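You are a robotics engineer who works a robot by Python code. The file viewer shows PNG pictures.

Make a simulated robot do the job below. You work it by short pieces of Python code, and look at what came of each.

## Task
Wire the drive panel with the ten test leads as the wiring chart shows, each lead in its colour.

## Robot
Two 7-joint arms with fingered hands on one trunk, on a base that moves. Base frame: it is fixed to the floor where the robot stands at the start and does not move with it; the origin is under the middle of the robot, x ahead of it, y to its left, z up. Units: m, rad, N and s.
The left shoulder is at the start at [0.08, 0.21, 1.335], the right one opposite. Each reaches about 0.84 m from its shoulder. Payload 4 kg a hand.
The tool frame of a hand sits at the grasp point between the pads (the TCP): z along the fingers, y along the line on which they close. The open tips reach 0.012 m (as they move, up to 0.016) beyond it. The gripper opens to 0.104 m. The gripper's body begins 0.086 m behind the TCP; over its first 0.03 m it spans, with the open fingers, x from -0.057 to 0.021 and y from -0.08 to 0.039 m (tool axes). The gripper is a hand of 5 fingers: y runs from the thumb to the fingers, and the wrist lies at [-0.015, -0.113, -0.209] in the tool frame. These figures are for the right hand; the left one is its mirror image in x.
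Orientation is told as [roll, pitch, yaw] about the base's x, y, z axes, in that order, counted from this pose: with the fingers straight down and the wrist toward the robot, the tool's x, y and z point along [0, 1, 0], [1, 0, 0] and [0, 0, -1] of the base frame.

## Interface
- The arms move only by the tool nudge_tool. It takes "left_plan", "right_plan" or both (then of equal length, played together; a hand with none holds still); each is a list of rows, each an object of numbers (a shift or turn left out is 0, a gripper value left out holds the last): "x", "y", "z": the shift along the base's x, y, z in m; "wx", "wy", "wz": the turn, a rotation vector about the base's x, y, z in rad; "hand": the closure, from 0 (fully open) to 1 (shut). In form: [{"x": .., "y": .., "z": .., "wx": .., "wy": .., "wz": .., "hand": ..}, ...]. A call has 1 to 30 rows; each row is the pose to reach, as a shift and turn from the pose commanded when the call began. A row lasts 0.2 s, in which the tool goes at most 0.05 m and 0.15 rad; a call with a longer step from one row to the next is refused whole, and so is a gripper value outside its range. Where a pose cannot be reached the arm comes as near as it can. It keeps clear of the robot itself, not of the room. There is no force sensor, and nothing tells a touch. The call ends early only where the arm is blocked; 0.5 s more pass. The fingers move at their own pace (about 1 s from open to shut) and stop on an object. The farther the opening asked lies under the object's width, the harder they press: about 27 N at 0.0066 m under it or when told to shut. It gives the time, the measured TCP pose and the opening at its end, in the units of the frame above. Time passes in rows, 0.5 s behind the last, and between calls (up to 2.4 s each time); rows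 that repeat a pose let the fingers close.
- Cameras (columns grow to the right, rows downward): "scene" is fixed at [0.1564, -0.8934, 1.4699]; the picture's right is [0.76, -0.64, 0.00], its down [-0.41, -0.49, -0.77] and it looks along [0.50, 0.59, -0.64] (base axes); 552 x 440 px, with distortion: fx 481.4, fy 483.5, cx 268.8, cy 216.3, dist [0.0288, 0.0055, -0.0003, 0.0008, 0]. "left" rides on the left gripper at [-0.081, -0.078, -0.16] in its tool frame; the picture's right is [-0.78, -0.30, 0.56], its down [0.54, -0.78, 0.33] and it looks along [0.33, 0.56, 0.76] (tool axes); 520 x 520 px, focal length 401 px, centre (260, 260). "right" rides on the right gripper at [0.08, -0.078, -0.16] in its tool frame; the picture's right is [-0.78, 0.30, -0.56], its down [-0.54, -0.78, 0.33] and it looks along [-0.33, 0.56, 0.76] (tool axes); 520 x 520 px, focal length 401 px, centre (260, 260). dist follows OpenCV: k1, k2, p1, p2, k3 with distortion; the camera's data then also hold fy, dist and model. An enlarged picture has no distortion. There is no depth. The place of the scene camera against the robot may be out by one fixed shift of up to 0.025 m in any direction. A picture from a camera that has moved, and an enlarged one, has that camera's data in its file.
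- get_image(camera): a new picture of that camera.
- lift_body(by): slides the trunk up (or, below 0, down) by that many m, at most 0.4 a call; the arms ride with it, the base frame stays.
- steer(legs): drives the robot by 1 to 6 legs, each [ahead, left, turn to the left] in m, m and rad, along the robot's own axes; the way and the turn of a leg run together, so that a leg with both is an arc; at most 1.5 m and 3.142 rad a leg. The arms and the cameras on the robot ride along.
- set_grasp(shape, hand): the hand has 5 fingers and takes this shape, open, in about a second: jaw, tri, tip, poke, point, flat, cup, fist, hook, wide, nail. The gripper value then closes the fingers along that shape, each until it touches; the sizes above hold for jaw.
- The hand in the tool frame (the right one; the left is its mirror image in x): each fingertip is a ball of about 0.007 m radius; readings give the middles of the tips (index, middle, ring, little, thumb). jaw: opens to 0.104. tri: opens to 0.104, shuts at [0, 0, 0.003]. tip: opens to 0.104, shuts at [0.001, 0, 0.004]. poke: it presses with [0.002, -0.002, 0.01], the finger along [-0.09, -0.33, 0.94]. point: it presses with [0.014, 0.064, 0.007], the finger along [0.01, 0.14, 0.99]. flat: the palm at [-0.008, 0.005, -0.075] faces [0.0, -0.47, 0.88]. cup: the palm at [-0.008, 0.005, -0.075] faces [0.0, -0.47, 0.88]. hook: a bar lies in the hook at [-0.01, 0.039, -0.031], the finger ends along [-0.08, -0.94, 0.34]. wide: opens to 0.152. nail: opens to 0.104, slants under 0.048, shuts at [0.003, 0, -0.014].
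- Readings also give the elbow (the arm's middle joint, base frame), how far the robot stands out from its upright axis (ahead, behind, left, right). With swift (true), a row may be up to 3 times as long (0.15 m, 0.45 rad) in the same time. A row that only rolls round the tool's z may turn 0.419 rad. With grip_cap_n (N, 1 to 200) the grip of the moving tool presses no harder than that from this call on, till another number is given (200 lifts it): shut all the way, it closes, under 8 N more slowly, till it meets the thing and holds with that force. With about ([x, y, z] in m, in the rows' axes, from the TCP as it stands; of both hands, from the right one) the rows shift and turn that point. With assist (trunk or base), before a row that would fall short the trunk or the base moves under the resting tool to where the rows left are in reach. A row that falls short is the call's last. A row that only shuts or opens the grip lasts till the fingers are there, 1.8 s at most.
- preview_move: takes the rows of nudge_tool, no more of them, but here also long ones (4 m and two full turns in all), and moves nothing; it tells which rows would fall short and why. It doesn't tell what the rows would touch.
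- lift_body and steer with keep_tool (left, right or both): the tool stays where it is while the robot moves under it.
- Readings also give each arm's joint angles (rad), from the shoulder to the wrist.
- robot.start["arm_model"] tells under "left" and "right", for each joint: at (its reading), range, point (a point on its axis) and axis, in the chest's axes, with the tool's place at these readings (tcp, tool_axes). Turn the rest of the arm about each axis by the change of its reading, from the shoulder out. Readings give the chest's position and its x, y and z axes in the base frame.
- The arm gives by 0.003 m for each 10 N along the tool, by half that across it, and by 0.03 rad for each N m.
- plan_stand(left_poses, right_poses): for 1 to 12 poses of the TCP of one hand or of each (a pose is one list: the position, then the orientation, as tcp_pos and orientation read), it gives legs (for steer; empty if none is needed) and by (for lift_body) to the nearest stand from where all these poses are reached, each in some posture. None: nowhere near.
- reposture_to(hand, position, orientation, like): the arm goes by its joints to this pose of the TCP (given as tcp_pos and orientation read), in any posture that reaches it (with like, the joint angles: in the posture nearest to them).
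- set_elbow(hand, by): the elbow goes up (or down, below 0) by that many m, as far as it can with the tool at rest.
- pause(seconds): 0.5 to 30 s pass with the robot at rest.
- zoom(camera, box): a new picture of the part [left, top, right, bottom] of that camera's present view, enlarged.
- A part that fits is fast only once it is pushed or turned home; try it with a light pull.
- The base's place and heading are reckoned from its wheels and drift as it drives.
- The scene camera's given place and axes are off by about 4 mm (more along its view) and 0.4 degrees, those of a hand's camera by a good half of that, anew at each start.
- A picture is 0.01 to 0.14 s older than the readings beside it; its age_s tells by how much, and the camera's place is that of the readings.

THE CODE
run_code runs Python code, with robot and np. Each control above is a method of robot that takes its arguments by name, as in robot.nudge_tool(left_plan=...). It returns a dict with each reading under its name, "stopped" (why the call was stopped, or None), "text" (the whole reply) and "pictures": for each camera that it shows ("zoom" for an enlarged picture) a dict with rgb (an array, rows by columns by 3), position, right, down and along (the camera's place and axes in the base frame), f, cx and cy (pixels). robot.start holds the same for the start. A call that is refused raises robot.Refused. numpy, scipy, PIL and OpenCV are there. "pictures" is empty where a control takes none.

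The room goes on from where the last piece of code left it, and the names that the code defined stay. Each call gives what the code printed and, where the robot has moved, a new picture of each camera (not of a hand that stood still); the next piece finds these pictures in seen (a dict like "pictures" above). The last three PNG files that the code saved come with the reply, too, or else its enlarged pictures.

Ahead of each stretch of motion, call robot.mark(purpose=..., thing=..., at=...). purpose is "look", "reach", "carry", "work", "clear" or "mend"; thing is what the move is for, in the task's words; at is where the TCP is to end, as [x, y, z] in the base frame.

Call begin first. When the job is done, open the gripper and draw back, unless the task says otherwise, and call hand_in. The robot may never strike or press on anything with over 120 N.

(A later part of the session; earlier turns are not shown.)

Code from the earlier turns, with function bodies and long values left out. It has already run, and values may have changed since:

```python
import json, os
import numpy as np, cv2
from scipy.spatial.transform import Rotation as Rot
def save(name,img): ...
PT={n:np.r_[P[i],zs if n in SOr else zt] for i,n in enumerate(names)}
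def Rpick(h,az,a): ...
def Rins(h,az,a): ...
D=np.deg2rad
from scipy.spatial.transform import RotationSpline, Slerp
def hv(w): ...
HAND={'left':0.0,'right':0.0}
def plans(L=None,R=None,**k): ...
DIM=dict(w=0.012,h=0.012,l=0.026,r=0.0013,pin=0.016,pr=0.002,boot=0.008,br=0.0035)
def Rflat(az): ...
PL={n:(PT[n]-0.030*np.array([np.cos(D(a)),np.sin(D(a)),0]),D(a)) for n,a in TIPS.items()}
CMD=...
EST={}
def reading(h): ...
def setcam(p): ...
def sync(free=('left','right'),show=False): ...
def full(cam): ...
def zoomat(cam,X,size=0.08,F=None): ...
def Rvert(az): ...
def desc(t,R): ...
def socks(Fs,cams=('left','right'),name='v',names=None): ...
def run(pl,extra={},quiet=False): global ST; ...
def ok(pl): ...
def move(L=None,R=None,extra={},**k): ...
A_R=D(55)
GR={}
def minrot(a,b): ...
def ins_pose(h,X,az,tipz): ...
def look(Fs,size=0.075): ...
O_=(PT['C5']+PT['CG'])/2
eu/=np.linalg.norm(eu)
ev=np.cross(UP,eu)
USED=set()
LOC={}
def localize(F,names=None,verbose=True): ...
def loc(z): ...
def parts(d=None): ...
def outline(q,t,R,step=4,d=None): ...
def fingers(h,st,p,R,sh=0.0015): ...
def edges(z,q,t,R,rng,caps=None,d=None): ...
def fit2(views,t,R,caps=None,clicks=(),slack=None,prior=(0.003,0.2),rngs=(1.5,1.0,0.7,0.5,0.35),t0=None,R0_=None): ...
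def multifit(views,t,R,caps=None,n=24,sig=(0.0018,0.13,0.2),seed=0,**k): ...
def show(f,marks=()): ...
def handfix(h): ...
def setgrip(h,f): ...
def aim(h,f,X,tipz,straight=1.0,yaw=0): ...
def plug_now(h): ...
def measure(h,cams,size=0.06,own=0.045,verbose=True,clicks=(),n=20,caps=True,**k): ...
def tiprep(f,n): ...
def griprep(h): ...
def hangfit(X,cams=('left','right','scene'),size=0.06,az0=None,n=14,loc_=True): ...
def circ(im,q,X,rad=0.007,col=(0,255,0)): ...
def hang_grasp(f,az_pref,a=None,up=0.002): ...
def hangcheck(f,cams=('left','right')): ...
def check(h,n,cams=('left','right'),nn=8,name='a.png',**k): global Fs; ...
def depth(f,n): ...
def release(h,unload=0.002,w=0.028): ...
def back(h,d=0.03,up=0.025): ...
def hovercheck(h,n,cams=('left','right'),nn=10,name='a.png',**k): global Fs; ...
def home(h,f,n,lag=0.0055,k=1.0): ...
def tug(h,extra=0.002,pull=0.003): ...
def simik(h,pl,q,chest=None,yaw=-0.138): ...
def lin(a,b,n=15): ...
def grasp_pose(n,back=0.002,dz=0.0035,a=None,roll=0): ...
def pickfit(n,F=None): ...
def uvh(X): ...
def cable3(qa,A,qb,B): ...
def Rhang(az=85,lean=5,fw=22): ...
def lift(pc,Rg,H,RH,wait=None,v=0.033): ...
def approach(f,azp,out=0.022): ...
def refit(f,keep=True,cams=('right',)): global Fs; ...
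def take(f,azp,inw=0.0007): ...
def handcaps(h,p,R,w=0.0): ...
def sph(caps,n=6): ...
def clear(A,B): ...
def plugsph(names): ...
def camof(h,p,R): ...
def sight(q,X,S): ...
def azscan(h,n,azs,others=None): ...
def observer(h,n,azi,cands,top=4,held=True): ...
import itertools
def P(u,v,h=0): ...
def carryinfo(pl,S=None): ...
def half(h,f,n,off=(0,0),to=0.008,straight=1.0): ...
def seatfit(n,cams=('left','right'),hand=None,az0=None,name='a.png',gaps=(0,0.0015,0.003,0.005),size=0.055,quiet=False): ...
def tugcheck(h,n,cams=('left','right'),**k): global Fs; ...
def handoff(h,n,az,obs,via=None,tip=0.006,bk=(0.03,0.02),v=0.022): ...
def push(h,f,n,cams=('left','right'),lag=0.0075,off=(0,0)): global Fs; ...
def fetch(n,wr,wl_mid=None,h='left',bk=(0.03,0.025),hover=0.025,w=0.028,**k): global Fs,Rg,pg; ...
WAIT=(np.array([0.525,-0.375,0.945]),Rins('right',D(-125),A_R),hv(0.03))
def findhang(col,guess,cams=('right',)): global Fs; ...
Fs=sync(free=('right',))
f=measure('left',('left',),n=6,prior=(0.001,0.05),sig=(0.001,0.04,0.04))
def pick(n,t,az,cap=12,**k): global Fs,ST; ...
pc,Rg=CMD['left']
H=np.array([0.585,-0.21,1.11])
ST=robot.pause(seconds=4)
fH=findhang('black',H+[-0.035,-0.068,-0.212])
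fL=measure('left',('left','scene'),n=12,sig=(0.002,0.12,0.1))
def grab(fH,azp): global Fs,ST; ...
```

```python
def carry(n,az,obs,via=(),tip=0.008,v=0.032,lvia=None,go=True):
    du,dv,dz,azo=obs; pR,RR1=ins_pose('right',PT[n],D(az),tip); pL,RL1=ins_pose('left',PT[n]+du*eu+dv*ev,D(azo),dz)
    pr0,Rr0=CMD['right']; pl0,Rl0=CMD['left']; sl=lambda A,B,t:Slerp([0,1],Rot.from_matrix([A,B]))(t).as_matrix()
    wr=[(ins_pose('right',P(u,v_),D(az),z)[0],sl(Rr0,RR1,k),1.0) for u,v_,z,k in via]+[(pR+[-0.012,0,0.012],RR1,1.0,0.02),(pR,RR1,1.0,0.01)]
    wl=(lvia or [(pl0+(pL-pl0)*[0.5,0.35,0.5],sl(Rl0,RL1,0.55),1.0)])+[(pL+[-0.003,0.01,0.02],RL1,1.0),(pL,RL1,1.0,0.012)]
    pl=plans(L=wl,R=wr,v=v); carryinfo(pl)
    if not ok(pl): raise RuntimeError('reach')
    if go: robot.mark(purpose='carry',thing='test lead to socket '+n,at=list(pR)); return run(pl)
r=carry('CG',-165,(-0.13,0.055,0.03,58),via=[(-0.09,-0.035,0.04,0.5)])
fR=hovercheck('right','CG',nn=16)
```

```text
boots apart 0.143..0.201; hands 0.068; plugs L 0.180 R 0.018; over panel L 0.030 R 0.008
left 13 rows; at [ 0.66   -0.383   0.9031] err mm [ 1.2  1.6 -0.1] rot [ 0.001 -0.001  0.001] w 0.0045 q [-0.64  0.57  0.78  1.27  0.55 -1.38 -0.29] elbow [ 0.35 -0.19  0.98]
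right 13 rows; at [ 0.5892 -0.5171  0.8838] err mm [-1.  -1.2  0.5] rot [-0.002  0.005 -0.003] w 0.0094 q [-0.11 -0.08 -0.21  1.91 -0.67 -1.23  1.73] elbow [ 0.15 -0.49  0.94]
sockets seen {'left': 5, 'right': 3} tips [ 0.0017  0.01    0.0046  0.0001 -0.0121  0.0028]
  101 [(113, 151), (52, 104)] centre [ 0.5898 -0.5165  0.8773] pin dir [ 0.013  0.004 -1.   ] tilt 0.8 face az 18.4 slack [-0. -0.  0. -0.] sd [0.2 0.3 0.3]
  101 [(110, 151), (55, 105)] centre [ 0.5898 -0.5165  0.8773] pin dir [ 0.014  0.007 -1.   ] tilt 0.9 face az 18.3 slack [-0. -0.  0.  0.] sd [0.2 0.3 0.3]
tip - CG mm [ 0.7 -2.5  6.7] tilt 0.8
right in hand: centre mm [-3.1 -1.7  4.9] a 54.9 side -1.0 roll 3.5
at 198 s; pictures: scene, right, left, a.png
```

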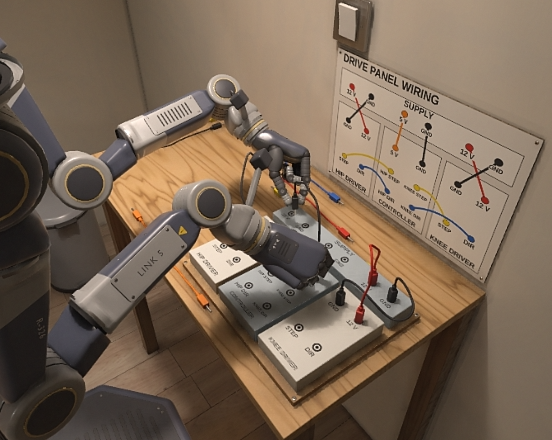

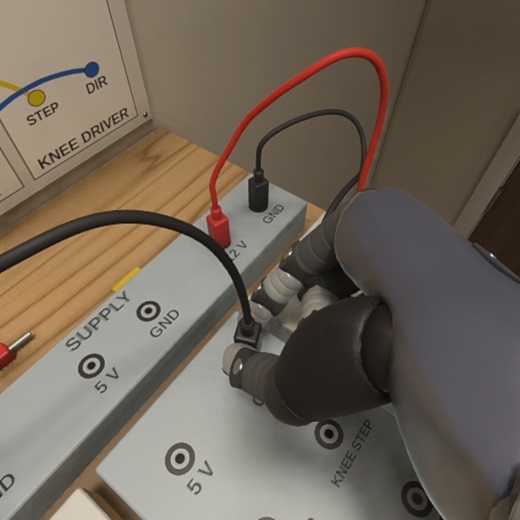

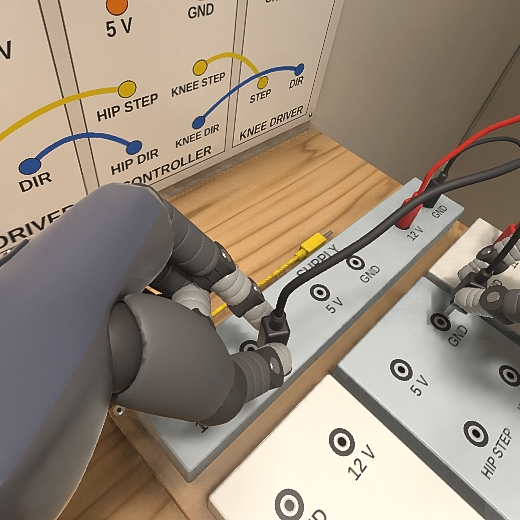

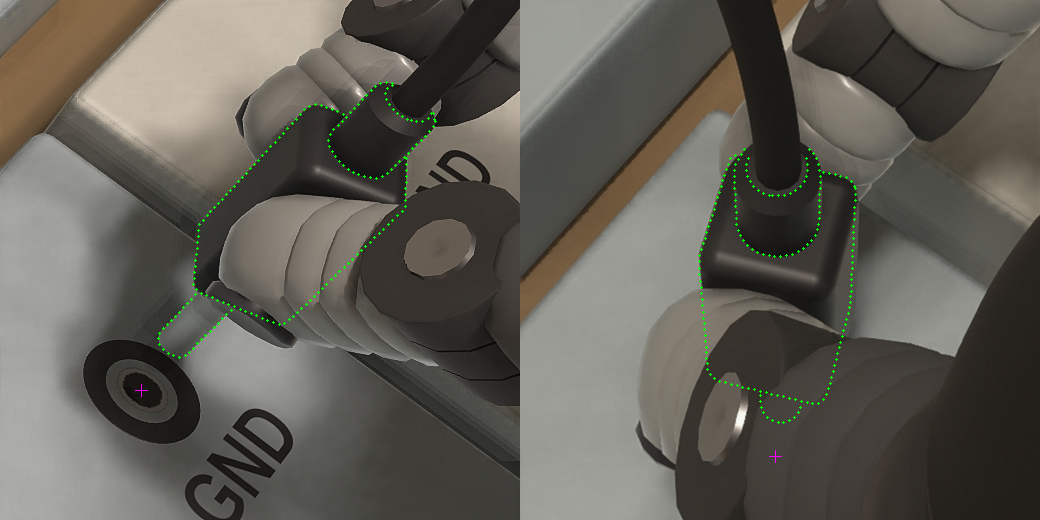

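```python
def seat(h,f,n,cams=('left','right'),lag=0.0078,off=(0,0)):
    f,g=push(h,f,n,cams,lag,off)
    if not g: return False
    gap=f['t'][2]-PT[n][2]-DIM['l']/2
    if gap>0.004: print('STILL PROUD'); return False
    f=tugcheck(h,n,cams,extra=0.002+max(0,gap-0.001)); gap=f['t'][2]-PT[n][2]-DIM['l']/2
    os.remove('b.png')
    if gap<0.0016: USED.add(n); print(n,'SEATED'); return True
    return False
seat('right',fR,'CG')
fL=measure('left',('left','scene'),n=10); setgrip('left',fL); griprep('left')
ob=observer('left','SGb',72,itertools.product((0.02,0.05,0.08),(-0.15,-0.13,-0.10),(0.05,0.07,0.09),(-160,-140,-125,-110)),held=False,top=8)
```

```text
right 5 rows; at [ 0.5904 -0.513   0.8715] err mm [0.5 0.6 2.8] rot [-0.003 -0.001 -0.001] w 0.0095 q [-0.11 -0.08 -0.22  1.87 -0.69 -1.21  1.76] elbow [ 0.15 -0.49  0.95]
hand - cmd mm [ 0.6 -1.1  2. ] tips [ 0.0017  0.01    0.0046  0.0011 -0.0123  0.0018]
  62 [(59, 150), (66, 103)] centre [ 0.5902 -0.513   0.8655] pin dir [-0.046 -0.005 -0.999] tilt 2.6 face az 14.8 slack [-0.  0.  0. -0.] sd [0.2 0.5 0.4]
  38 [(47, 148), (53, 103)] centre [ 0.5904 -0.5128  0.8651] pin dir [-0.037  0.007 -0.999] tilt 2.1 face az 18.0 slack [-0.   0.1 -0.  -0.1] sd [0.2 0.4 0.4]
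tip - CG mm [-0.5  0.8 -5.1] tilt 2.6
right in hand: centre mm [-2.9 -1.9  4.4] a 52.2 side -1.5 roll 0.1
side mm [-0.5 -0.7 -0. ] down mm 16.8
right 6 rows; at [ 0.5883 -0.5141  0.8602] err mm [-1.1  0.2  8.3] rot [-0.002 -0.013 -0.001] w 0.0101 q [-0.11 -0.1  -0.21  1.84 -0.7  -1.16  1.79] elbow [ 0.14 -0.49  0.95]
hand - cmd mm [ 0.3 -1.4  6.8] tips [ 0.0006  0.0108  0.0028  0.0028 -0.0124  0.0031]
CG gap mm [(np.float64(1.2), -8), (np.float64(0.5), -11), (np.float64(1.1), -11)] [(20, 136), (36, 106)] slack [-0.1 -0.  -0.5 -0. ]
right 4 rows; at [ 0.5895 -0.5154  0.8615] err mm [-0.1 -0.  -0.2] rot [ 0.     0.004 -0.001] w 0.0085 q [-0.11 -0.09 -0.21  1.85 -0.69 -1.18  1.77] elbow [ 0.14 -0.49  0.95]
hand - cmd mm [-0.2 -0.4 -1.4] tips [ 0.0012  0.0096  0.0044  0.0013 -0.0121  0.003 ]
CG gap mm [(np.float64(1.1), 66), (np.float64(1.1), 64), (np.float64(1.1), 63)] [(78, 146), (52, 100)] slack [-0.3 -0.1 -0.  -0.2]
CG SEATED
  92 [(73, 110), (87, 163)] centre [ 0.6553 -0.3876  0.9   ] pin dir [-0.054 -0.03  -0.998] tilt 3.6 face az 56.1 slack [-0.  -0.   0.   0.2] sd [0.3 0.3 0.4]
  91 [(73, 110), (87, 164)] centre [ 0.6553 -0.3876  0.9   ] pin dir [-0.055 -0.031 -0.998] tilt 3.6 face az 56.2 slack [-0.  -0.   0.   0.2] sd [0.3 0.3 0.4]
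left in hand: centre mm [-2.1 -1.5  5.4] a 48.6 side -3.2 roll 2.0
  9.3 (0.08, -0.1, 0.05, -110) [8. 4. 2.] 144 0.109 0.028 52
  9.2 (0.08, -0.13, 0.05, -110) [9. 5. 1.] 152 0.127 0.048 48
  9.2 (0.08, -0.15, 0.05, -110) [9. 5. 1.] 157 0.141 0.063 46
  9.2 (0.08, -0.15, 0.07, -110) [8. 4. 1.] 162 0.146 0.075 48
  9.1 (0.08, -0.13, 0.07, -110) [8. 4. 1.] 157 0.133 0.061 51
  9.0 (0.08, -0.1, 0.07, -110) [7. 4. 1.] 150 0.115 0.046 54
  8.9 (0.08, -0.15, 0.09, -110) [8. 4. 1.] 166 0.15 0.089 50
  8.8 (0.08, -0.15, 0.05, -125) [8. 4. 1.] 101 0.144 0.066 47
at 202 s; pictures: scene, right, a.png
```

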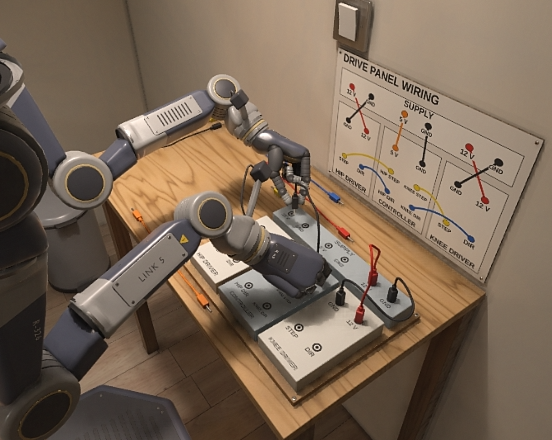

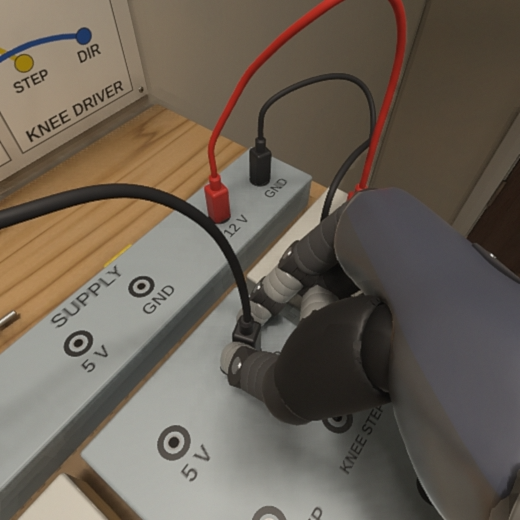

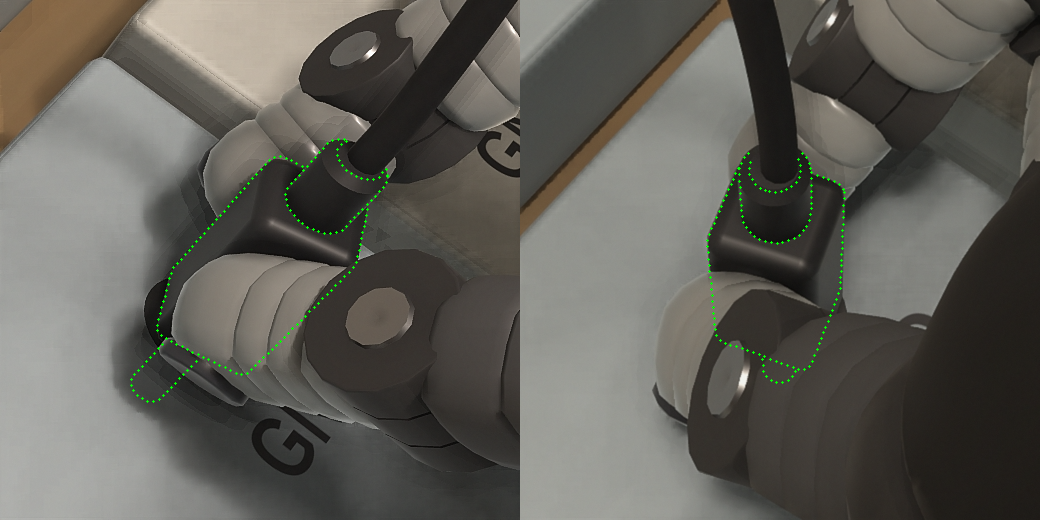

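```python
r=handoff('left','SGb',72,(0.055,-0.15,0.06,-130))
fL=hovercheck('left','SGb',nn=14)
```

```text
boots apart 0.000..0.000; hands 0.083; plugs L 0.046 R -0.004; over panel L 0.006 R 0.009
left 9 rows; at [ 0.6645 -0.5105  0.8793] err mm [-0.9 -0.3 -0.1] rot [ 0.002 -0.001 -0.   ] w 0.0061 q [-0.92  0.62  0.74  1.12  0.26 -0.84  0.07] elbow [ 0.32 -0.22  0.99]
right 9 rows; at [ 0.5086 -0.5566  0.9322] err mm [-0.1  1.   0.3] rot [ 0.001 -0.002 -0.004] w 0.0278 q [-0.04 -0.27  0.42  2.22  0.46 -1.17  0.45] elbow [ 0.09 -0.47  0.96]
sockets seen {'left': 0, 'right': 6} tips [-0.0004  0.01    0.0046  0.0003 -0.0123  0.0019]
  103 [(62, 110), (107, 152)] centre [ 0.6619 -0.5151  0.876 ] pin dir [-0.02  -0.011 -1.   ] tilt 1.3 face az 68.9 slack [-0.1 -0.1  0.1  0.1] sd [0.3 0.2 0.3]
  102 [(61, 110), (107, 153)] centre [ 0.6619 -0.5151  0.876 ] pin dir [-0.022 -0.011 -1.   ] tilt 1.4 face az 68.6 slack [-0.  -0.1  0.   0.1] sd [0.3 0.2 0.3]
tip - SGb mm [-1.2 -0.7  5.4] tilt 1.3
left in hand: centre mm [-1.7 -1.6  5.7] a 49.6 side -4.1 roll 3.1
at 207 s; pictures: scene, right, left, a.png
```

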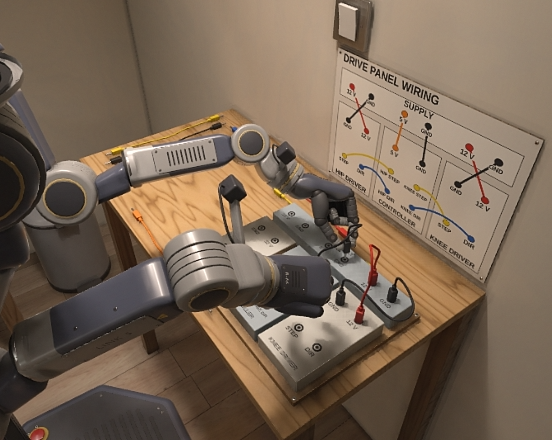

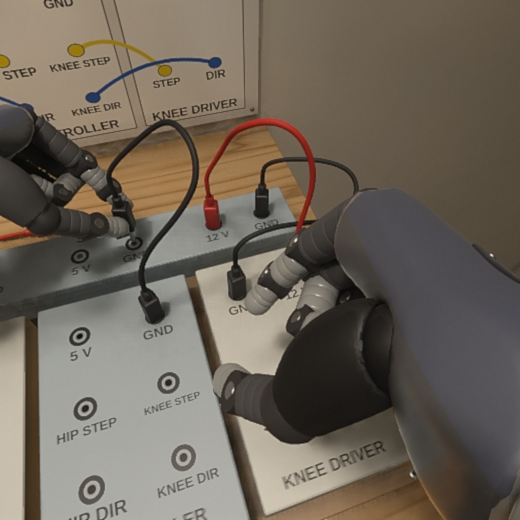

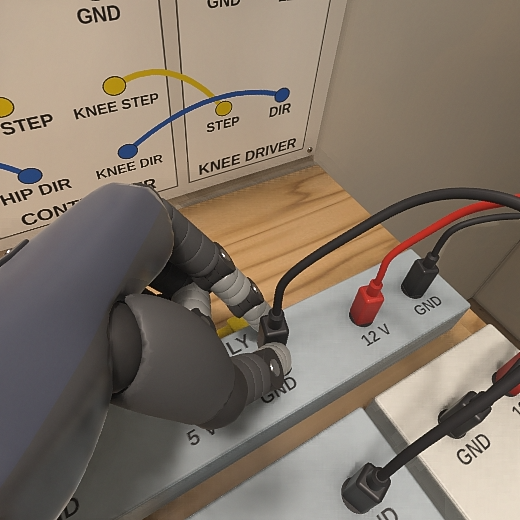

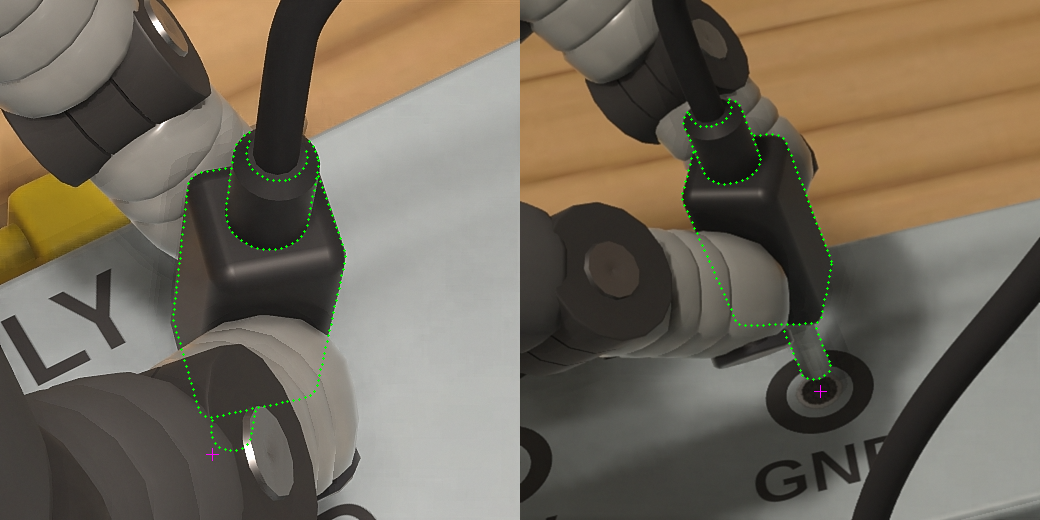

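```python
seat('left',fL,'SGb',off=(-0.0003,0))
```

```text
left 5 rows; at [ 0.6663 -0.5094  0.8684] err mm [0.8 0.7 2.3] rot [-0.005 -0.001  0.002] w 0.0074 q [-0.92  0.61  0.74  1.09  0.28 -0.8   0.04] elbow [ 0.31 -0.21  0.99]
hand - cmd mm [ 0.4 -0.   2.2] tips [-0.0004  0.01    0.0046 -0.0007 -0.012   0.0024]
  88 [(74, 111), (80, 149)] centre [ 0.6628 -0.5141  0.8665] pin dir [-0.027 -0.023 -0.999] tilt 2.0 face az 70.6 slack [-0.  -0.2 -0.   0.2] sd [0.4 0.2 0.4]
  87 [(75, 111), (79, 149)] centre [ 0.6628 -0.5141  0.8666] pin dir [-0.028 -0.023 -0.999] tilt 2.1 face az 70.6 slack [-0.  -0.2 -0.   0.2] sd [0.4 0.2 0.4]
tip - SGb mm [-0.6 -0.1 -4.1] tilt 2.0
left in hand: centre mm [-2.6 -1.9  4.3] a 51.1 side -5.3 roll 1.4
side mm [-0.1 -0.4 -0. ] down mm 17.7
left 6 rows; at [ 0.6668 -0.5094  0.8559] err mm [1.5 1.1 7.6] rot [-0.013 -0.004  0.003] w 0.0051 q [-0.91  0.61  0.74  1.05  0.32 -0.76  0.01] elbow [ 0.32 -0.21  0.99]
hand - cmd mm [1.1 0.5 7.6] tips [-0.0006  0.009   0.0052 -0.0022 -0.0123  0.0031]
SGb gap mm [(np.float64(1.9), 45), (np.float64(1.8), 44), (np.float64(1.7), 43)] [(51, 110), (62, 142)] slack [-0.5 -0.   0.3 -0.2]
left 4 rows; at [ 0.6667 -0.5096  0.8588] err mm [ 0.5  0.5 -0.2] rot [0.001 0.004 0.001] w 0.0043 q [-0.91  0.61  0.73  1.06  0.29 -0.78  0.03] elbow [ 0.32 -0.21  0.99]
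hand - cmd mm [0.1 0.1 0.1] tips [-0.0014  0.01    0.0051  0.0008 -0.0131  0.0037]
SGb gap mm [(np.float64(1.1), 62), (np.float64(1.1), 60), (np.float64(1.1), 56)] [(64, 111), (68, 147)] slack [-0.6 -0.1 -0.2  0. ]
SGb SEATED
at 211 s; pictures: scene, left, a.png
```

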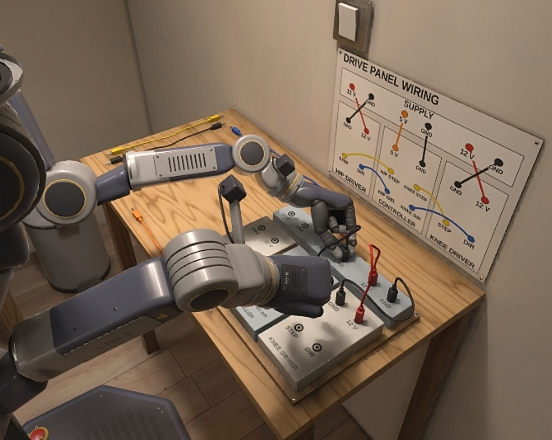

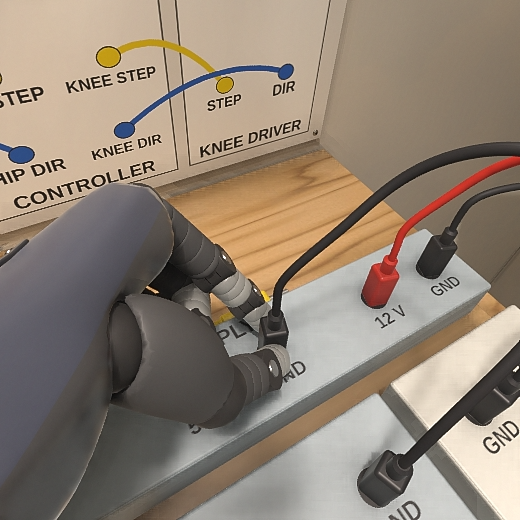

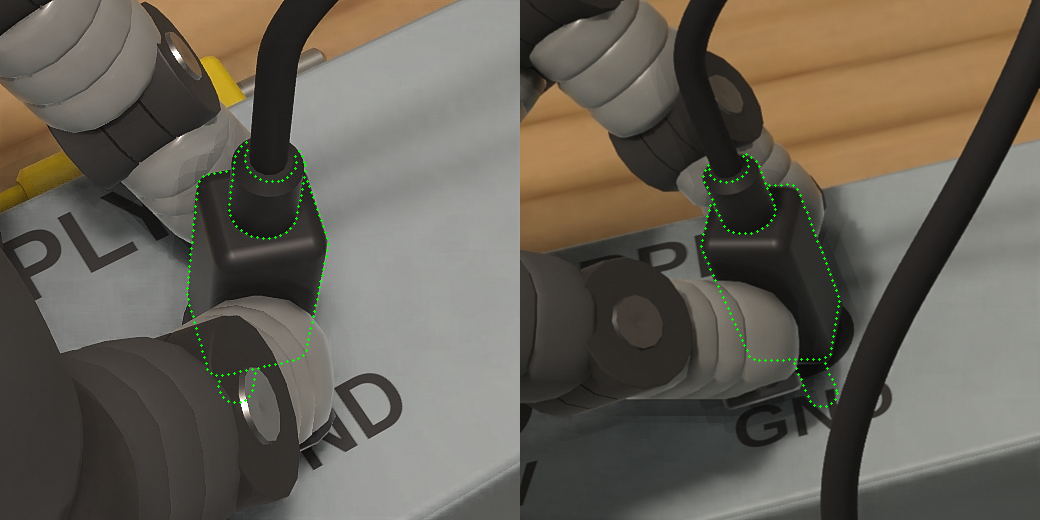

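```python
W2=(np.array([0.51,-0.50,0.95]),Rins('right',D(-125),A_R),hv(0.03))
t,az=fetch('or_L',[W2],[(np.array([0.61,-0.33,0.96]),Rpick('left',D(80),D(-10)),None),(np.array([0.49,-0.14,0.91]),Rpick('left',PL['or_L'][1],D(38)),None)],dz=0.003)
```

```text
boots apart 0.000..0.000; hands 0.116; plugs L -0.006 R 0.070; over panel L -0.017 R 0.080
left 20 rows; at [ 0.4528 -0.1253  0.8358] err mm [-0.3  0.4  0.9] rot [ 0.002 -0.    -0.001] w 0.0283 q [-1.36 -0.24  0.24  1.82 -0.95 -1.92  0.67] elbow [0.23 0.02 0.96]
right 20 rows; at [ 0.5097 -0.4997  0.9503] err mm [-0.3  0.3  0.3] rot [ 0.    -0.     0.001] w 0.0294 q [-0.11 -0.28  0.29  2.31  0.34 -1.21  0.57] elbow [ 0.09 -0.48  0.96]
or_L seen at [ 0.4516 -0.1198  0.805 ] az 85.9 vs map mm [-0.4  0.8  0. ] az 85.6
at 218 s; pictures: scene, right, left, a.png
```

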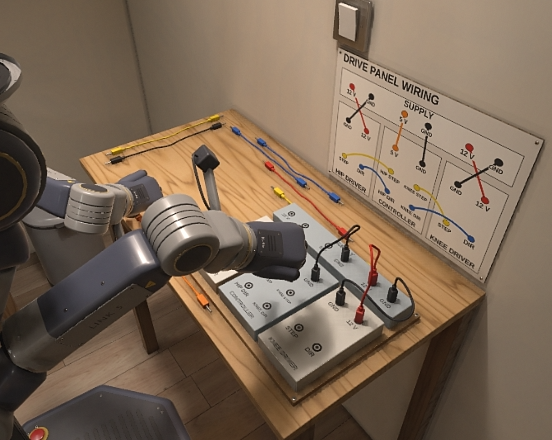

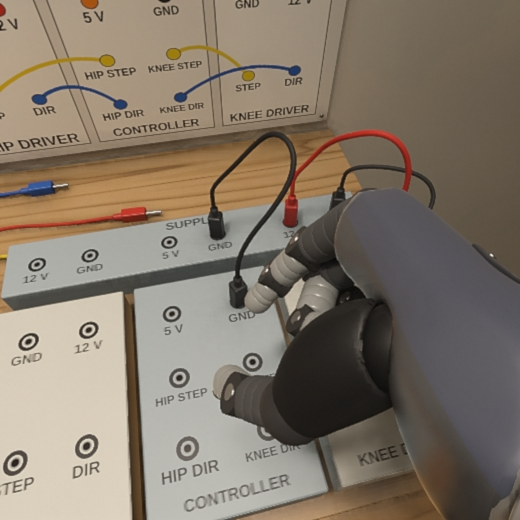

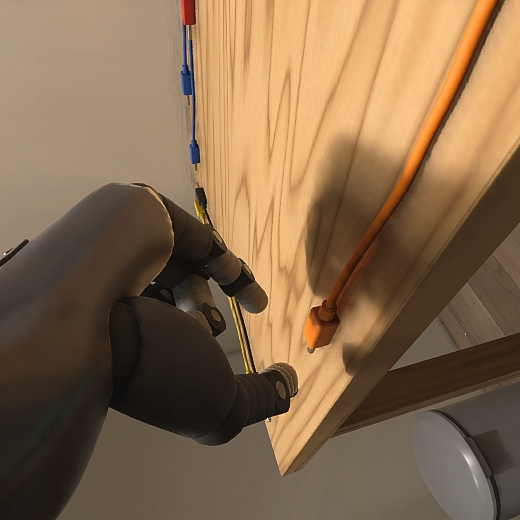

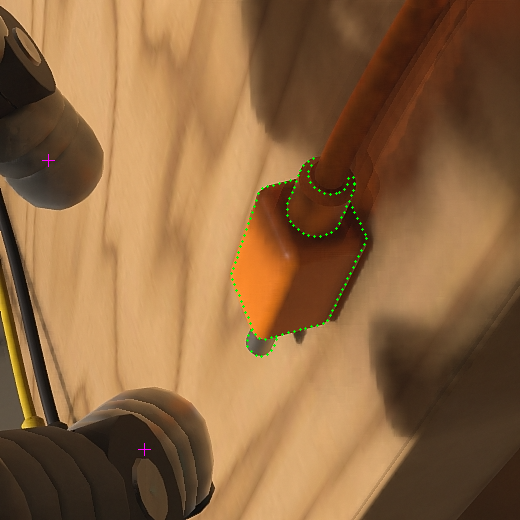

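```python
pc,Rg=pick('or_L',t,az,dz=0.003)
H=np.array([0.585,-0.21,1.11]); RH=Rhang(85,8,20); sl=lambda A,B,t:Slerp([0,1],Rot.from_matrix([A,B]))(t).as_matrix()
wl=[(pc+[0.002,-0.005,0.025],Rg,1.0,0.02),(np.array([0.505,-0.17,0.96]),sl(Rg,Rhang(85,8,26),0.6),1.0),(np.array([0.545,-0.2,1.08]),Rhang(85,8,26),1.0,0.025),(H,RH,1.0,0.012)]
wr=[(CMD['right'][0]+[0,0.02,0.002],CMD['right'][1],None,0.003),(WAIT[0],WAIT[1],None,0.02)]
pl=plans(L=wl,R=wr,v=0.033,w=0.11); carryinfo(pl); print(ok(pl),len(pl['left']))
qs,pt=simik('left',pl['left'],ST['left_joint angles']); print(np.round(qs[::3],2))
```

```text
left 4 rows; at [ 0.4525 -0.1252  0.8119] err mm [-0.4 -0.1  2.3] rot [ 0.002 -0.002  0.001] w 0.0136 q [-1.34 -0.24  0.23  1.73 -0.92 -1.88  0.75] elbow [0.23 0.02 0.96]
[-0.0015  0.0103  0.005   0.0002 -0.0126  0.0031]
  49 [(76, 108)] centre [ 0.4521 -0.1203  0.8059] pin dir [0.053 0.999 0.008] tilt 90.5 face az -85.5 slack [-0. -0.] sd [0.6 0.7 0.3]
  48 [(75, 108)] centre [ 0.4521 -0.1203  0.8059] pin dir [0.054 0.999 0.008] tilt 90.5 face az -79.7 slack [-0. -0.] sd [0.6 0.7 0.3]
left in hand: centre mm [-0.5 -1.6  6.4] a 49.7 side -1.0 roll 0.4
boots apart 0.000..0.000; hands 0.100; plugs L 0.284 R 0.083; over panel L -0.039 R 0.093
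PREVIEW ["left hand would fall short: row 13, 14, 15, 16 (row 13: the arm would meet the robot's body; short by 0.016 m and 0.052 rad; another posture of the arm reaches the last pose; with assist the robot looks for a place from which the rows are in reach)"]
False 20
[[-1.34 -0.23  0.23  1.74 -0.92 -1.88  0.73]
 [-1.34 -0.26  0.25  1.97 -0.93 -1.87  0.67]
 [-1.3  -0.29  0.32  2.23 -0.86 -1.73  0.64]
 [-1.24 -0.23  0.44  2.42 -0.71 -1.6   0.55]
 [-1.15  0.03  0.58  2.53 -0.52 -1.58  0.3 ]
 [-1.03  0.34  0.64  2.5  -0.42 -1.66  0.06]
 [-0.93  0.58  0.62  2.38 -0.46 -1.77 -0.09]]
at 220 s; pictures: scene, left, c.png
```

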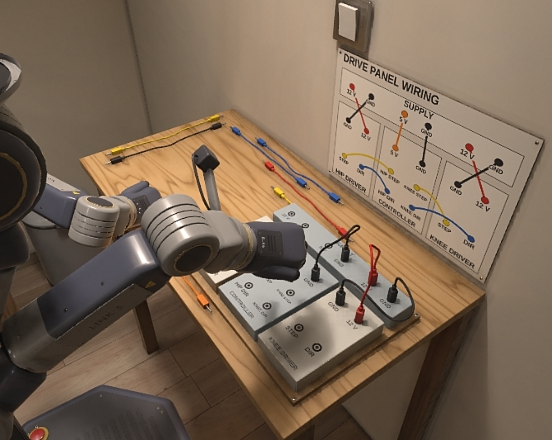

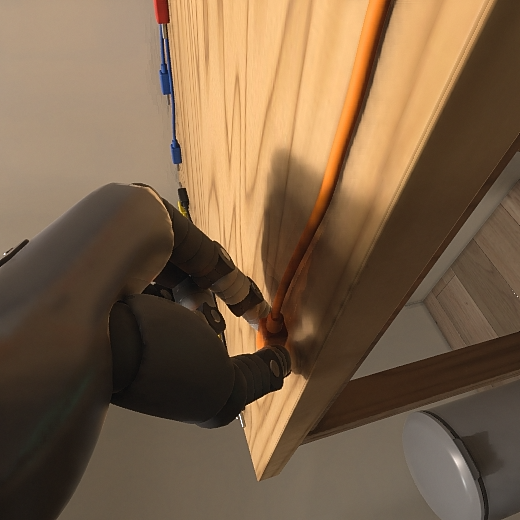

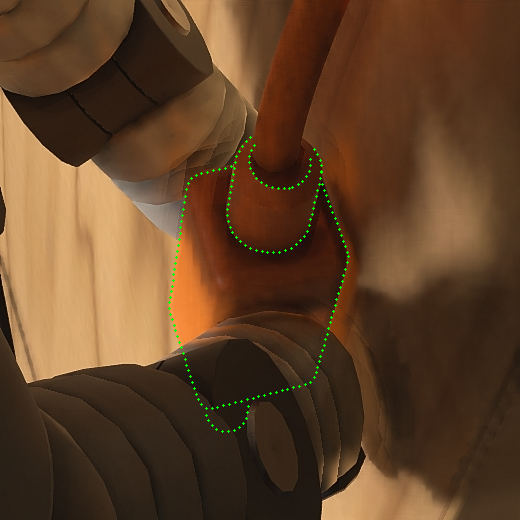

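```python
H=np.array([0.595,-0.20,1.11])
wl=[(pc+[0.002,0.002,0.025],Rg,1.0,0.02),(np.array([0.52,-0.08,0.93]),sl(Rg,RH,0.45),1.0),(np.array([0.575,-0.12,1.03]),sl(Rg,RH,0.9),1.0,0.025),(H,RH,1.0,0.018)]
pl=plans(L=wl,R=wr,v=0.03,w=0.11); carryinfo(pl); g=ok(pl); print(g,len(pl['left']))
if g:
    robot.mark(purpose='carry',thing='orange test lead',at=list(H)); r=run(pl)
    ST=robot.pause(seconds=4)
    fH=findhang('orange',H+[-0.025,-0.07,-0.21])
    fL=measure('left',('left','scene'),n=12,sig=(0.002,0.12,0.1)); setgrip('left',fL); griprep('left'); save('a.png',show(fL))
```

```text
boots apart 0.000..0.000; hands 0.106; plugs L 0.287 R 0.083; over panel L -0.039 R 0.093
True 20
left 20 rows; at [ 0.5961 -0.2003  1.1115] err mm [ 1.1 -0.3  1.5] rot [0.001 0.003 0.003] w 0.0065 q [-1.    0.68  0.78  2.36 -0.48 -1.73 -0.23] elbow [ 0.31 -0.24  1.  ]
right 20 rows; at [ 0.5248 -0.3746  0.9468] err mm [-0.2  0.4  1.8] rot [-0.001 -0.002  0.001] w 0.0294 q [-0.36 -0.21 -0.14  2.25 -0.28 -1.21  1.15] elbow [ 0.11 -0.5   0.96]
[(np.float64(5.1), [0.571, -0.263, 0.886], 45), (np.float64(4.9), [0.561, -0.27, 0.907], 45)]
  69 [(110, 158)] centre [ 0.5658 -0.2662  0.896 ] pin dir [-0.02   0.028 -0.999] tilt 2.0 face az 48.5 slack [ 0. -0.] sd [0.7 0.5 1.4]
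  69 [(110, 158)] centre [ 0.5657 -0.2663  0.896 ] pin dir [-0.019  0.028 -0.999] tilt 2.0 face az 48.4 slack [ 0. -0.] sd [0.7 0.5 1.4]
hanging: centre [ 0.5658 -0.2662  0.896 ] pin dir [-0.02   0.028 -0.999] tilt 2.0 face az 48.5 [(110, 158)]
  53 [(73, 111), (36, 109)] centre [ 0.5954 -0.2013  1.1042] pin dir [ 0.282  0.671 -0.685] tilt 46.7 face az 97.1 slack [-0.   0.   0.3  0.1] sd [0.5 0.3 0.5]
  51 [(73, 111), (34, 108)] centre [ 0.5954 -0.2013  1.1042] pin dir [ 0.28   0.673 -0.684] tilt 46.8 face az 96.9 slack [-0.   0.   0.3  0. ] sd [0.5 0.3 0.5]
left in hand: centre mm [-0.9 -2.   6. ] a 39.9 side -1.4 roll 4.8
at 234 s; pictures: scene, right, left, b.png, a.png
```

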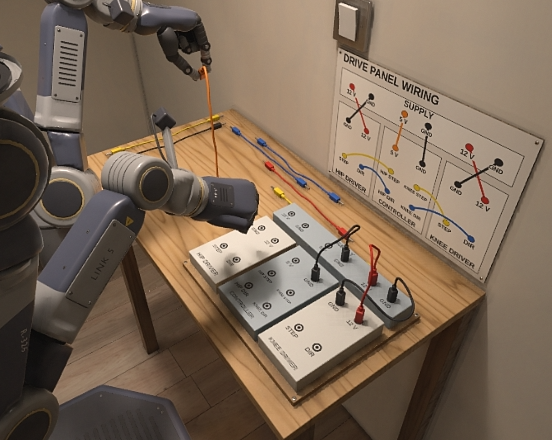

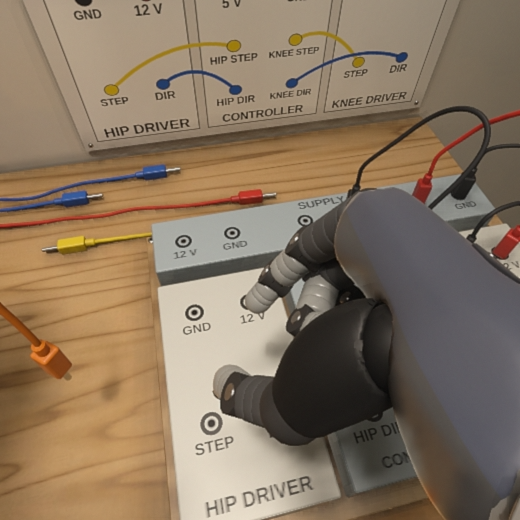

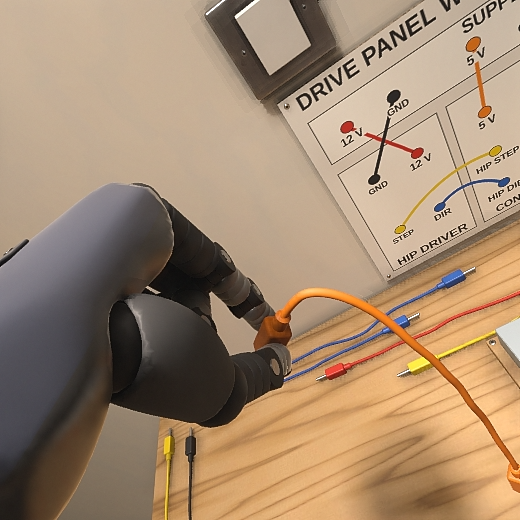

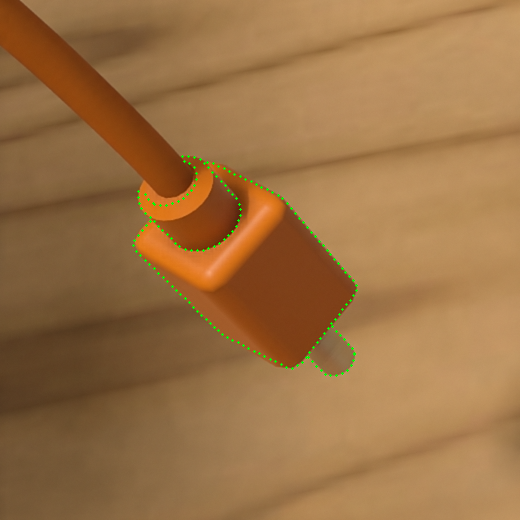

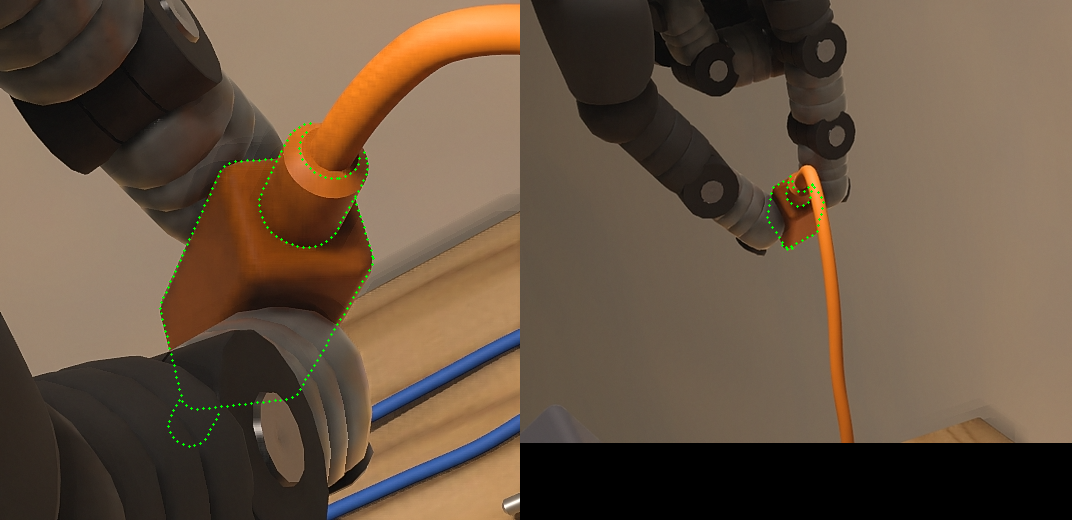

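```python
fR=grab(fH,-130); os.remove('b.png')
azscan('right','C5',(-150,-165,-172,-180,-190)); azscan('left','S5',(60,75,90),USED|{'C5'})
ob=observer('right','C5',-175,itertools.product((-0.10,-0.12,-0.14),(-0.03,0,0.03,0.06),(0.03,0.05),(55,70,85)),top=6)
```

```text
grasp az -132 [ 0.5654 -0.2678  0.9003]
right 5 rows; at [ 0.5501 -0.2842  0.9031] err mm [-0.7  0.1 -0.2] rot [-0.004  0.002 -0.004] w 0.0294 q [-0.5   0.01 -0.38  1.92 -0.58 -1.32  1.66] elbow [ 0.18 -0.5   0.95]
  142 [(100, 134), (115, 158)] centre [ 0.565  -0.2669  0.8979] pin dir [-0.015  0.031 -0.999] tilt 2.0 face az 47.2 slack [-0.  -0.   0.1  0.1] sd [0.3 0.2 0.5]
  141 [(100, 134), (114, 158)] centre [ 0.565  -0.2669  0.8979] pin dir [-0.015  0.031 -0.999] tilt 2.0 face az 47.2 slack [-0.  -0.   0.1  0.1] sd [0.3 0.2 0.5]
plug - ball mid mm: outward 21.6 along pinch 0.7 up -2.4
right 5 rows; at [ 0.566  -0.2681  0.903 ] err mm [-0.2 -0.2  0.3] rot [0.001 0.    0.001] w 0.0076 q [-0.52  0.09 -0.39  1.85 -0.58 -1.34  1.71] elbow [ 0.2  -0.49  0.95]
[ 0.0012  0.0079  0.0039 -0.0008 -0.0132  0.0032]
  40 [(65, 101)] centre [ 0.5633 -0.2652  0.8971] pin dir [-0.017  0.02  -1.   ] tilt 1.5 face az 49.6 slack [0. 0.] sd [0.8 0.5 0.9]
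  40 [(65, 101)] centre [ 0.5633 -0.2652  0.8971] pin dir [-0.018  0.02  -1.   ] tilt 1.5 face az 49.8 slack [0. 0.] sd [0.8 0.5 0.9]
right in hand: centre mm [-3.1 -4.3  4.7] a 54.4 side 0.4 roll 2.3
 az -150 plugs -5 mm, panel 7 mm, reach 0.000/0.71
 az -165 plugs -1 mm, panel 7 mm, reach 0.000/0.72
 az -172 plugs 3 mm, panel 7 mm, reach 0.000/0.59
 az -180 plugs 6 mm, panel 7 mm, reach 0.000/0.50
 az -190 plugs 9 mm, panel 7 mm, reach 0.000/0.43
 az 60 plugs 27 mm, panel 3 mm, reach 0.000/0.86
 az 75 plugs 32 mm, panel 3 mm, reach 0.000/1.05
 az 90 plugs 25 mm, panel 3 mm, reach 0.000/1.04
  8.8 (-0.14, -0.03, 0.03, 70) [10.  5.  0.] 118 0.088 0.183 42
  8.8 (-0.14, -0.03, 0.03, 55) [11.  6.  0.] 162 0.085 0.179 41
  8.7 (-0.14, 0, 0.03, 70) [11.  5. -0.] 88 0.096 0.182 43
  8.7 (-0.14, 0, 0.03, 55) [11.  5. -0.] 129 0.094 0.179 42
  8.6 (-0.14, 0.06, 0.03, 55) [11.  5. -1.] 55 0.124 0.174 42
  8.6 (-0.14, 0.03, 0.03, 55) [11.  5. -1.] 93 0.108 0.176 42
at 238 s; pictures: scene, right, a.png
```

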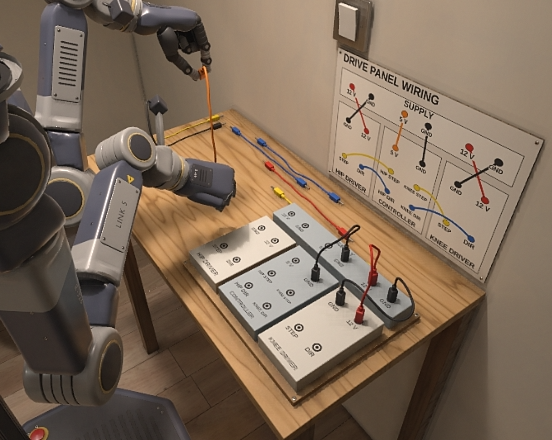

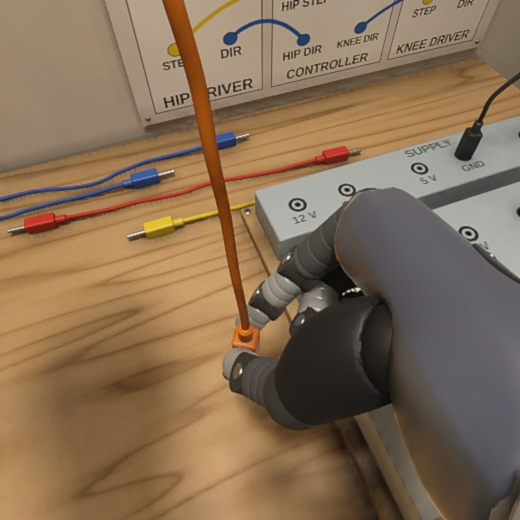

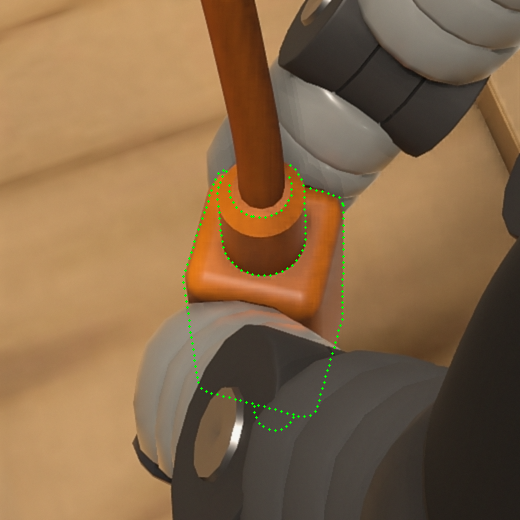

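```python
r=carry('C5',-182,(-0.135,0.05,0.03,57),via=[(-0.11,-0.025,0.035,0.6)])
fR=hovercheck('right','C5',nn=16)
```

```text
boots apart 0.146..0.203; hands 0.050; plugs L 0.170 R 0.017; over panel L 0.030 R 0.008
left 12 rows; at [ 0.6597 -0.3257  0.9039] err mm [1.1 0.4 0. ] rot [-0.    -0.002 -0.003] w 0.0051 q [-0.67  0.73  1.23  1.25  0.37 -1.64 -0.56] elbow [ 0.37 -0.22  1.02]
right 12 rows; at [ 0.5927 -0.4641  0.8842] err mm [-0.6  0.3 -0. ] rot [-0.001  0.001 -0.003] w 0.0064 q [-0.39  0.14 -0.24  1.72 -0.82 -1.66  2.15] elbow [ 0.21 -0.48  0.94]
sockets seen {'left': 6, 'right': 2} tips [ 0.0012  0.0079  0.0039  0.0003 -0.0127  0.0036]
  82 [(84, 146), (60, 101)] centre [ 0.5937 -0.4627  0.8759] pin dir [ 0.012  0.036 -0.999] tilt 2.2 face az -2.9 slack [-0.1 -0.   0.1 -0. ] sd [0.2 0.3 0.4]
  81 [(91, 148), (53, 102)] centre [ 0.5938 -0.4626  0.8759] pin dir [ 0.011  0.039 -0.999] tilt 2.3 face az 2.7 slack [-0.1 -0.   0.1  0. ] sd [0.2 0.3 0.4]
tip - C5 mm [ 0.4 -1.6  5.3] tilt 2.2
right in hand: centre mm [-3.7 -3.5  6.8] a 55.0 side -1.8 roll 0.8
at 241 s; pictures: scene, right, left, a.png
```

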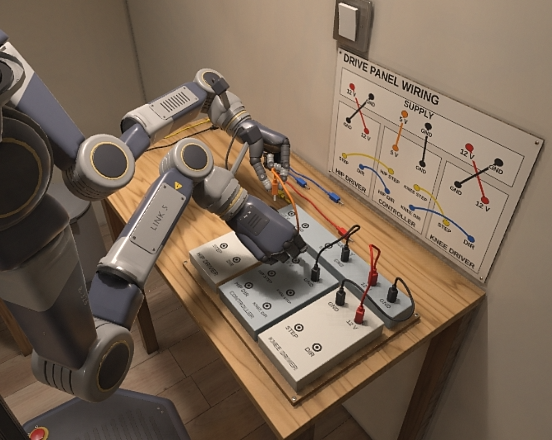

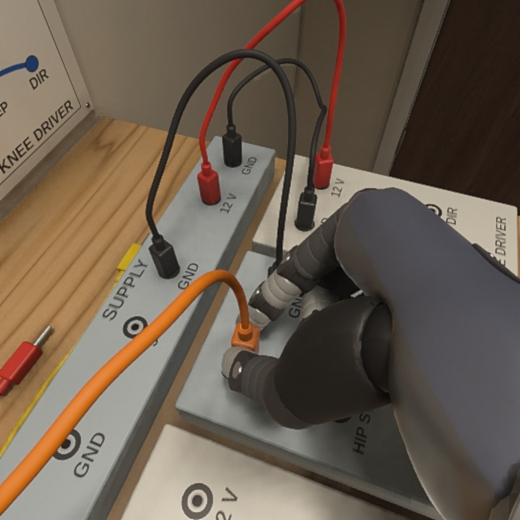

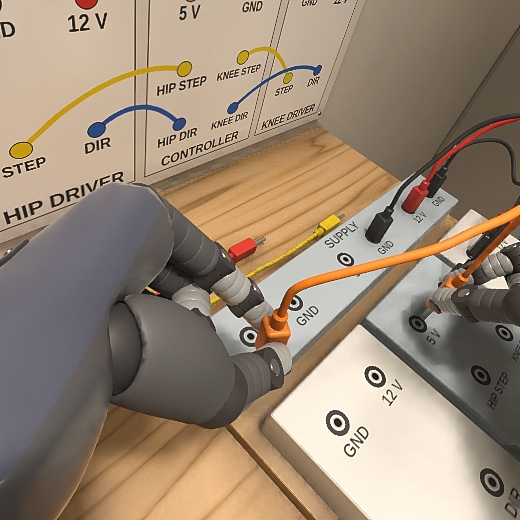

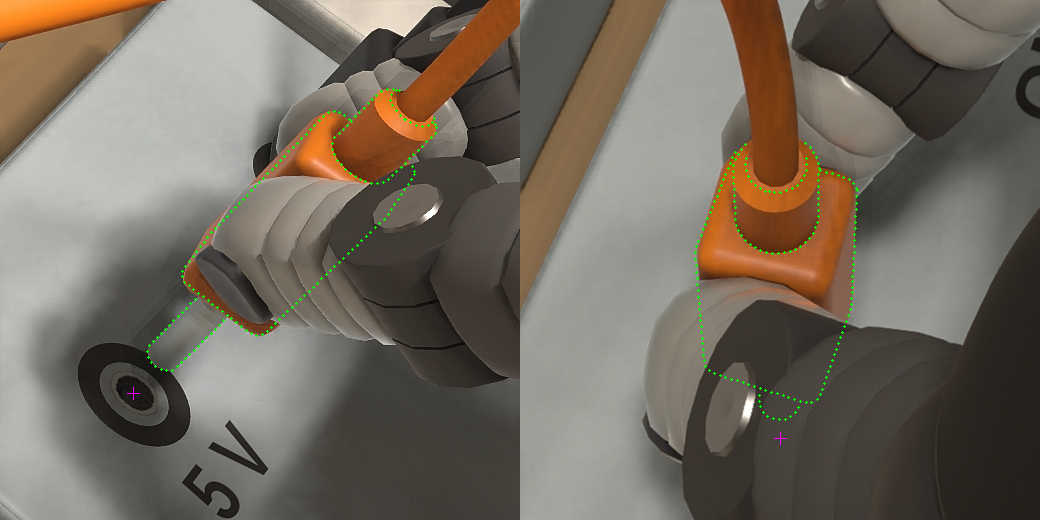

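```python
if seat('right',fR,'C5'):
    fL=measure('left',('left','scene'),n=10); setgrip('left',fL); griprep('left')
    ob=observer('left','S5',72,itertools.product((0.0,0.03,0.06,0.09),(-0.17,-0.15,-0.13),(0.05,0.07),(-160,-140,-125)),held=False,top=8)
```

```text
right 5 rows; at [ 0.5934 -0.4611  0.8741] err mm [0.  0.4 3.1] rot [-0.003 -0.005  0.001] w 0.0065 q [-0.41  0.14 -0.25  1.66 -0.85 -1.66  2.19] elbow [ 0.22 -0.48  0.94]
hand - cmd mm [-0.4 -1.4  2.5] tips [ 0.0015  0.0084  0.0041  0.0012 -0.0124  0.003 ]
  72 [(80, 142), (53, 101)] centre [ 0.5942 -0.4595  0.8662] pin dir [-0.011  0.028 -1.   ] tilt 1.7 face az 1.3 slack [-0. -0.  0. -0.] sd [0.2 0.4 0.4]
  22 [(62, 143), (21, 100)] centre [ 0.5943 -0.459   0.8652] pin dir [-0.017 -0.005 -1.   ] tilt 1.0 face az 3.4 slack [-0.  0.  0. -0.] sd [0.2 0.5 0.5]
tip - C5 mm [ 0.2  1.4 -4.4] tilt 1.7
right in hand: centre mm [-3.2 -3.7  6.4] a 54.1 side -3.5 roll 3.4
side mm [-0.3 -0.4 -0. ] down mm 17.1
right 6 rows; at [ 0.5924 -0.4611  0.8625] err mm [-0.6  0.8  8.6] rot [-0.004 -0.012  0.001] w 0.0062 q [-0.41  0.13 -0.25  1.63 -0.86 -1.62  2.22] elbow [ 0.21 -0.49  0.95]
hand - cmd mm [-0.3 -1.4  7.4] tips [ 0.0015  0.008   0.0038  0.0012 -0.0124  0.003 ]
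C5 gap mm [(np.float64(1.0), 41), (np.float64(1.0), 28), (np.float64(1.1), 25)] [(57, 138), (50, 103)] slack [-0.4 -0.3 -0.3 -0.1]
right 4 rows; at [ 0.5936 -0.4626  0.8619] err mm [ 0.8  0.4 -2.4] rot [-0.001  0.     0.001] w 0.0069 q [-0.41  0.13 -0.25  1.64 -0.85 -1.64  2.2 ] elbow [ 0.21 -0.48  0.94]
hand - cmd mm [-0.1 -0.6 -1.9] tips [ 0.0013  0.0083  0.0043 -0.0013 -0.0133  0.0032]
C5 gap mm [(np.float64(1.0), 61), (np.float64(1.0), 60), (np.float64(1.1), 52)] [(77, 154), (49, 104)] slack [-0.2 -0.1 -0.  -0.1]
C5 SEATED
  96 [(71, 111), (95, 169)] centre [ 0.6554 -0.3302  0.8995] pin dir [-0.032 -0.047 -0.998] tilt 3.2 face az 53.4 slack [-0.  -0.   0.   0.2] sd [0.3 0.3 0.4]
  95 [(71, 111), (94, 169)] centre [ 0.6554 -0.3302  0.8995] pin dir [-0.032 -0.048 -0.998] tilt 3.3 face az 53.4 slack [-0.  -0.   0.   0.2] sd [0.3 0.3 0.4]
left in hand: centre mm [-0.6 -1.4  6.5] a 43.2 side -1.6 roll 3.7
  9.3 (0.09, -0.17, 0.05, -125) [10.  6.  2.] 87 0.166 0.081 45
  9.2 (0.09, -0.15, 0.05, -125) [10.  5.  1.] 87 0.151 0.065 47
  9.2 (0.09, -0.13, 0.05, -125) [9. 5. 1.] 86 0.137 0.05 49
  9.2 (0.09, -0.17, 0.07, -125) [9. 5. 1.] 96 0.17 0.093 47
  9.1 (0.09, -0.15, 0.07, -125) [9. 4. 1.] 96 0.156 0.077 49
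  9.1 (0.09, -0.13, 0.07, -125) [8. 4. 1.] 96 0.143 0.063 51
  9.0 (0.09, -0.17, 0.05, -140) [9. 5. 1.] 26 0.168 0.085 46
  8.9 (0.09, -0.15, 0.05, -140) [8. 4. 1.] 31 0.154 0.067 48
at 245 s; pictures: scene, right, a.png
```

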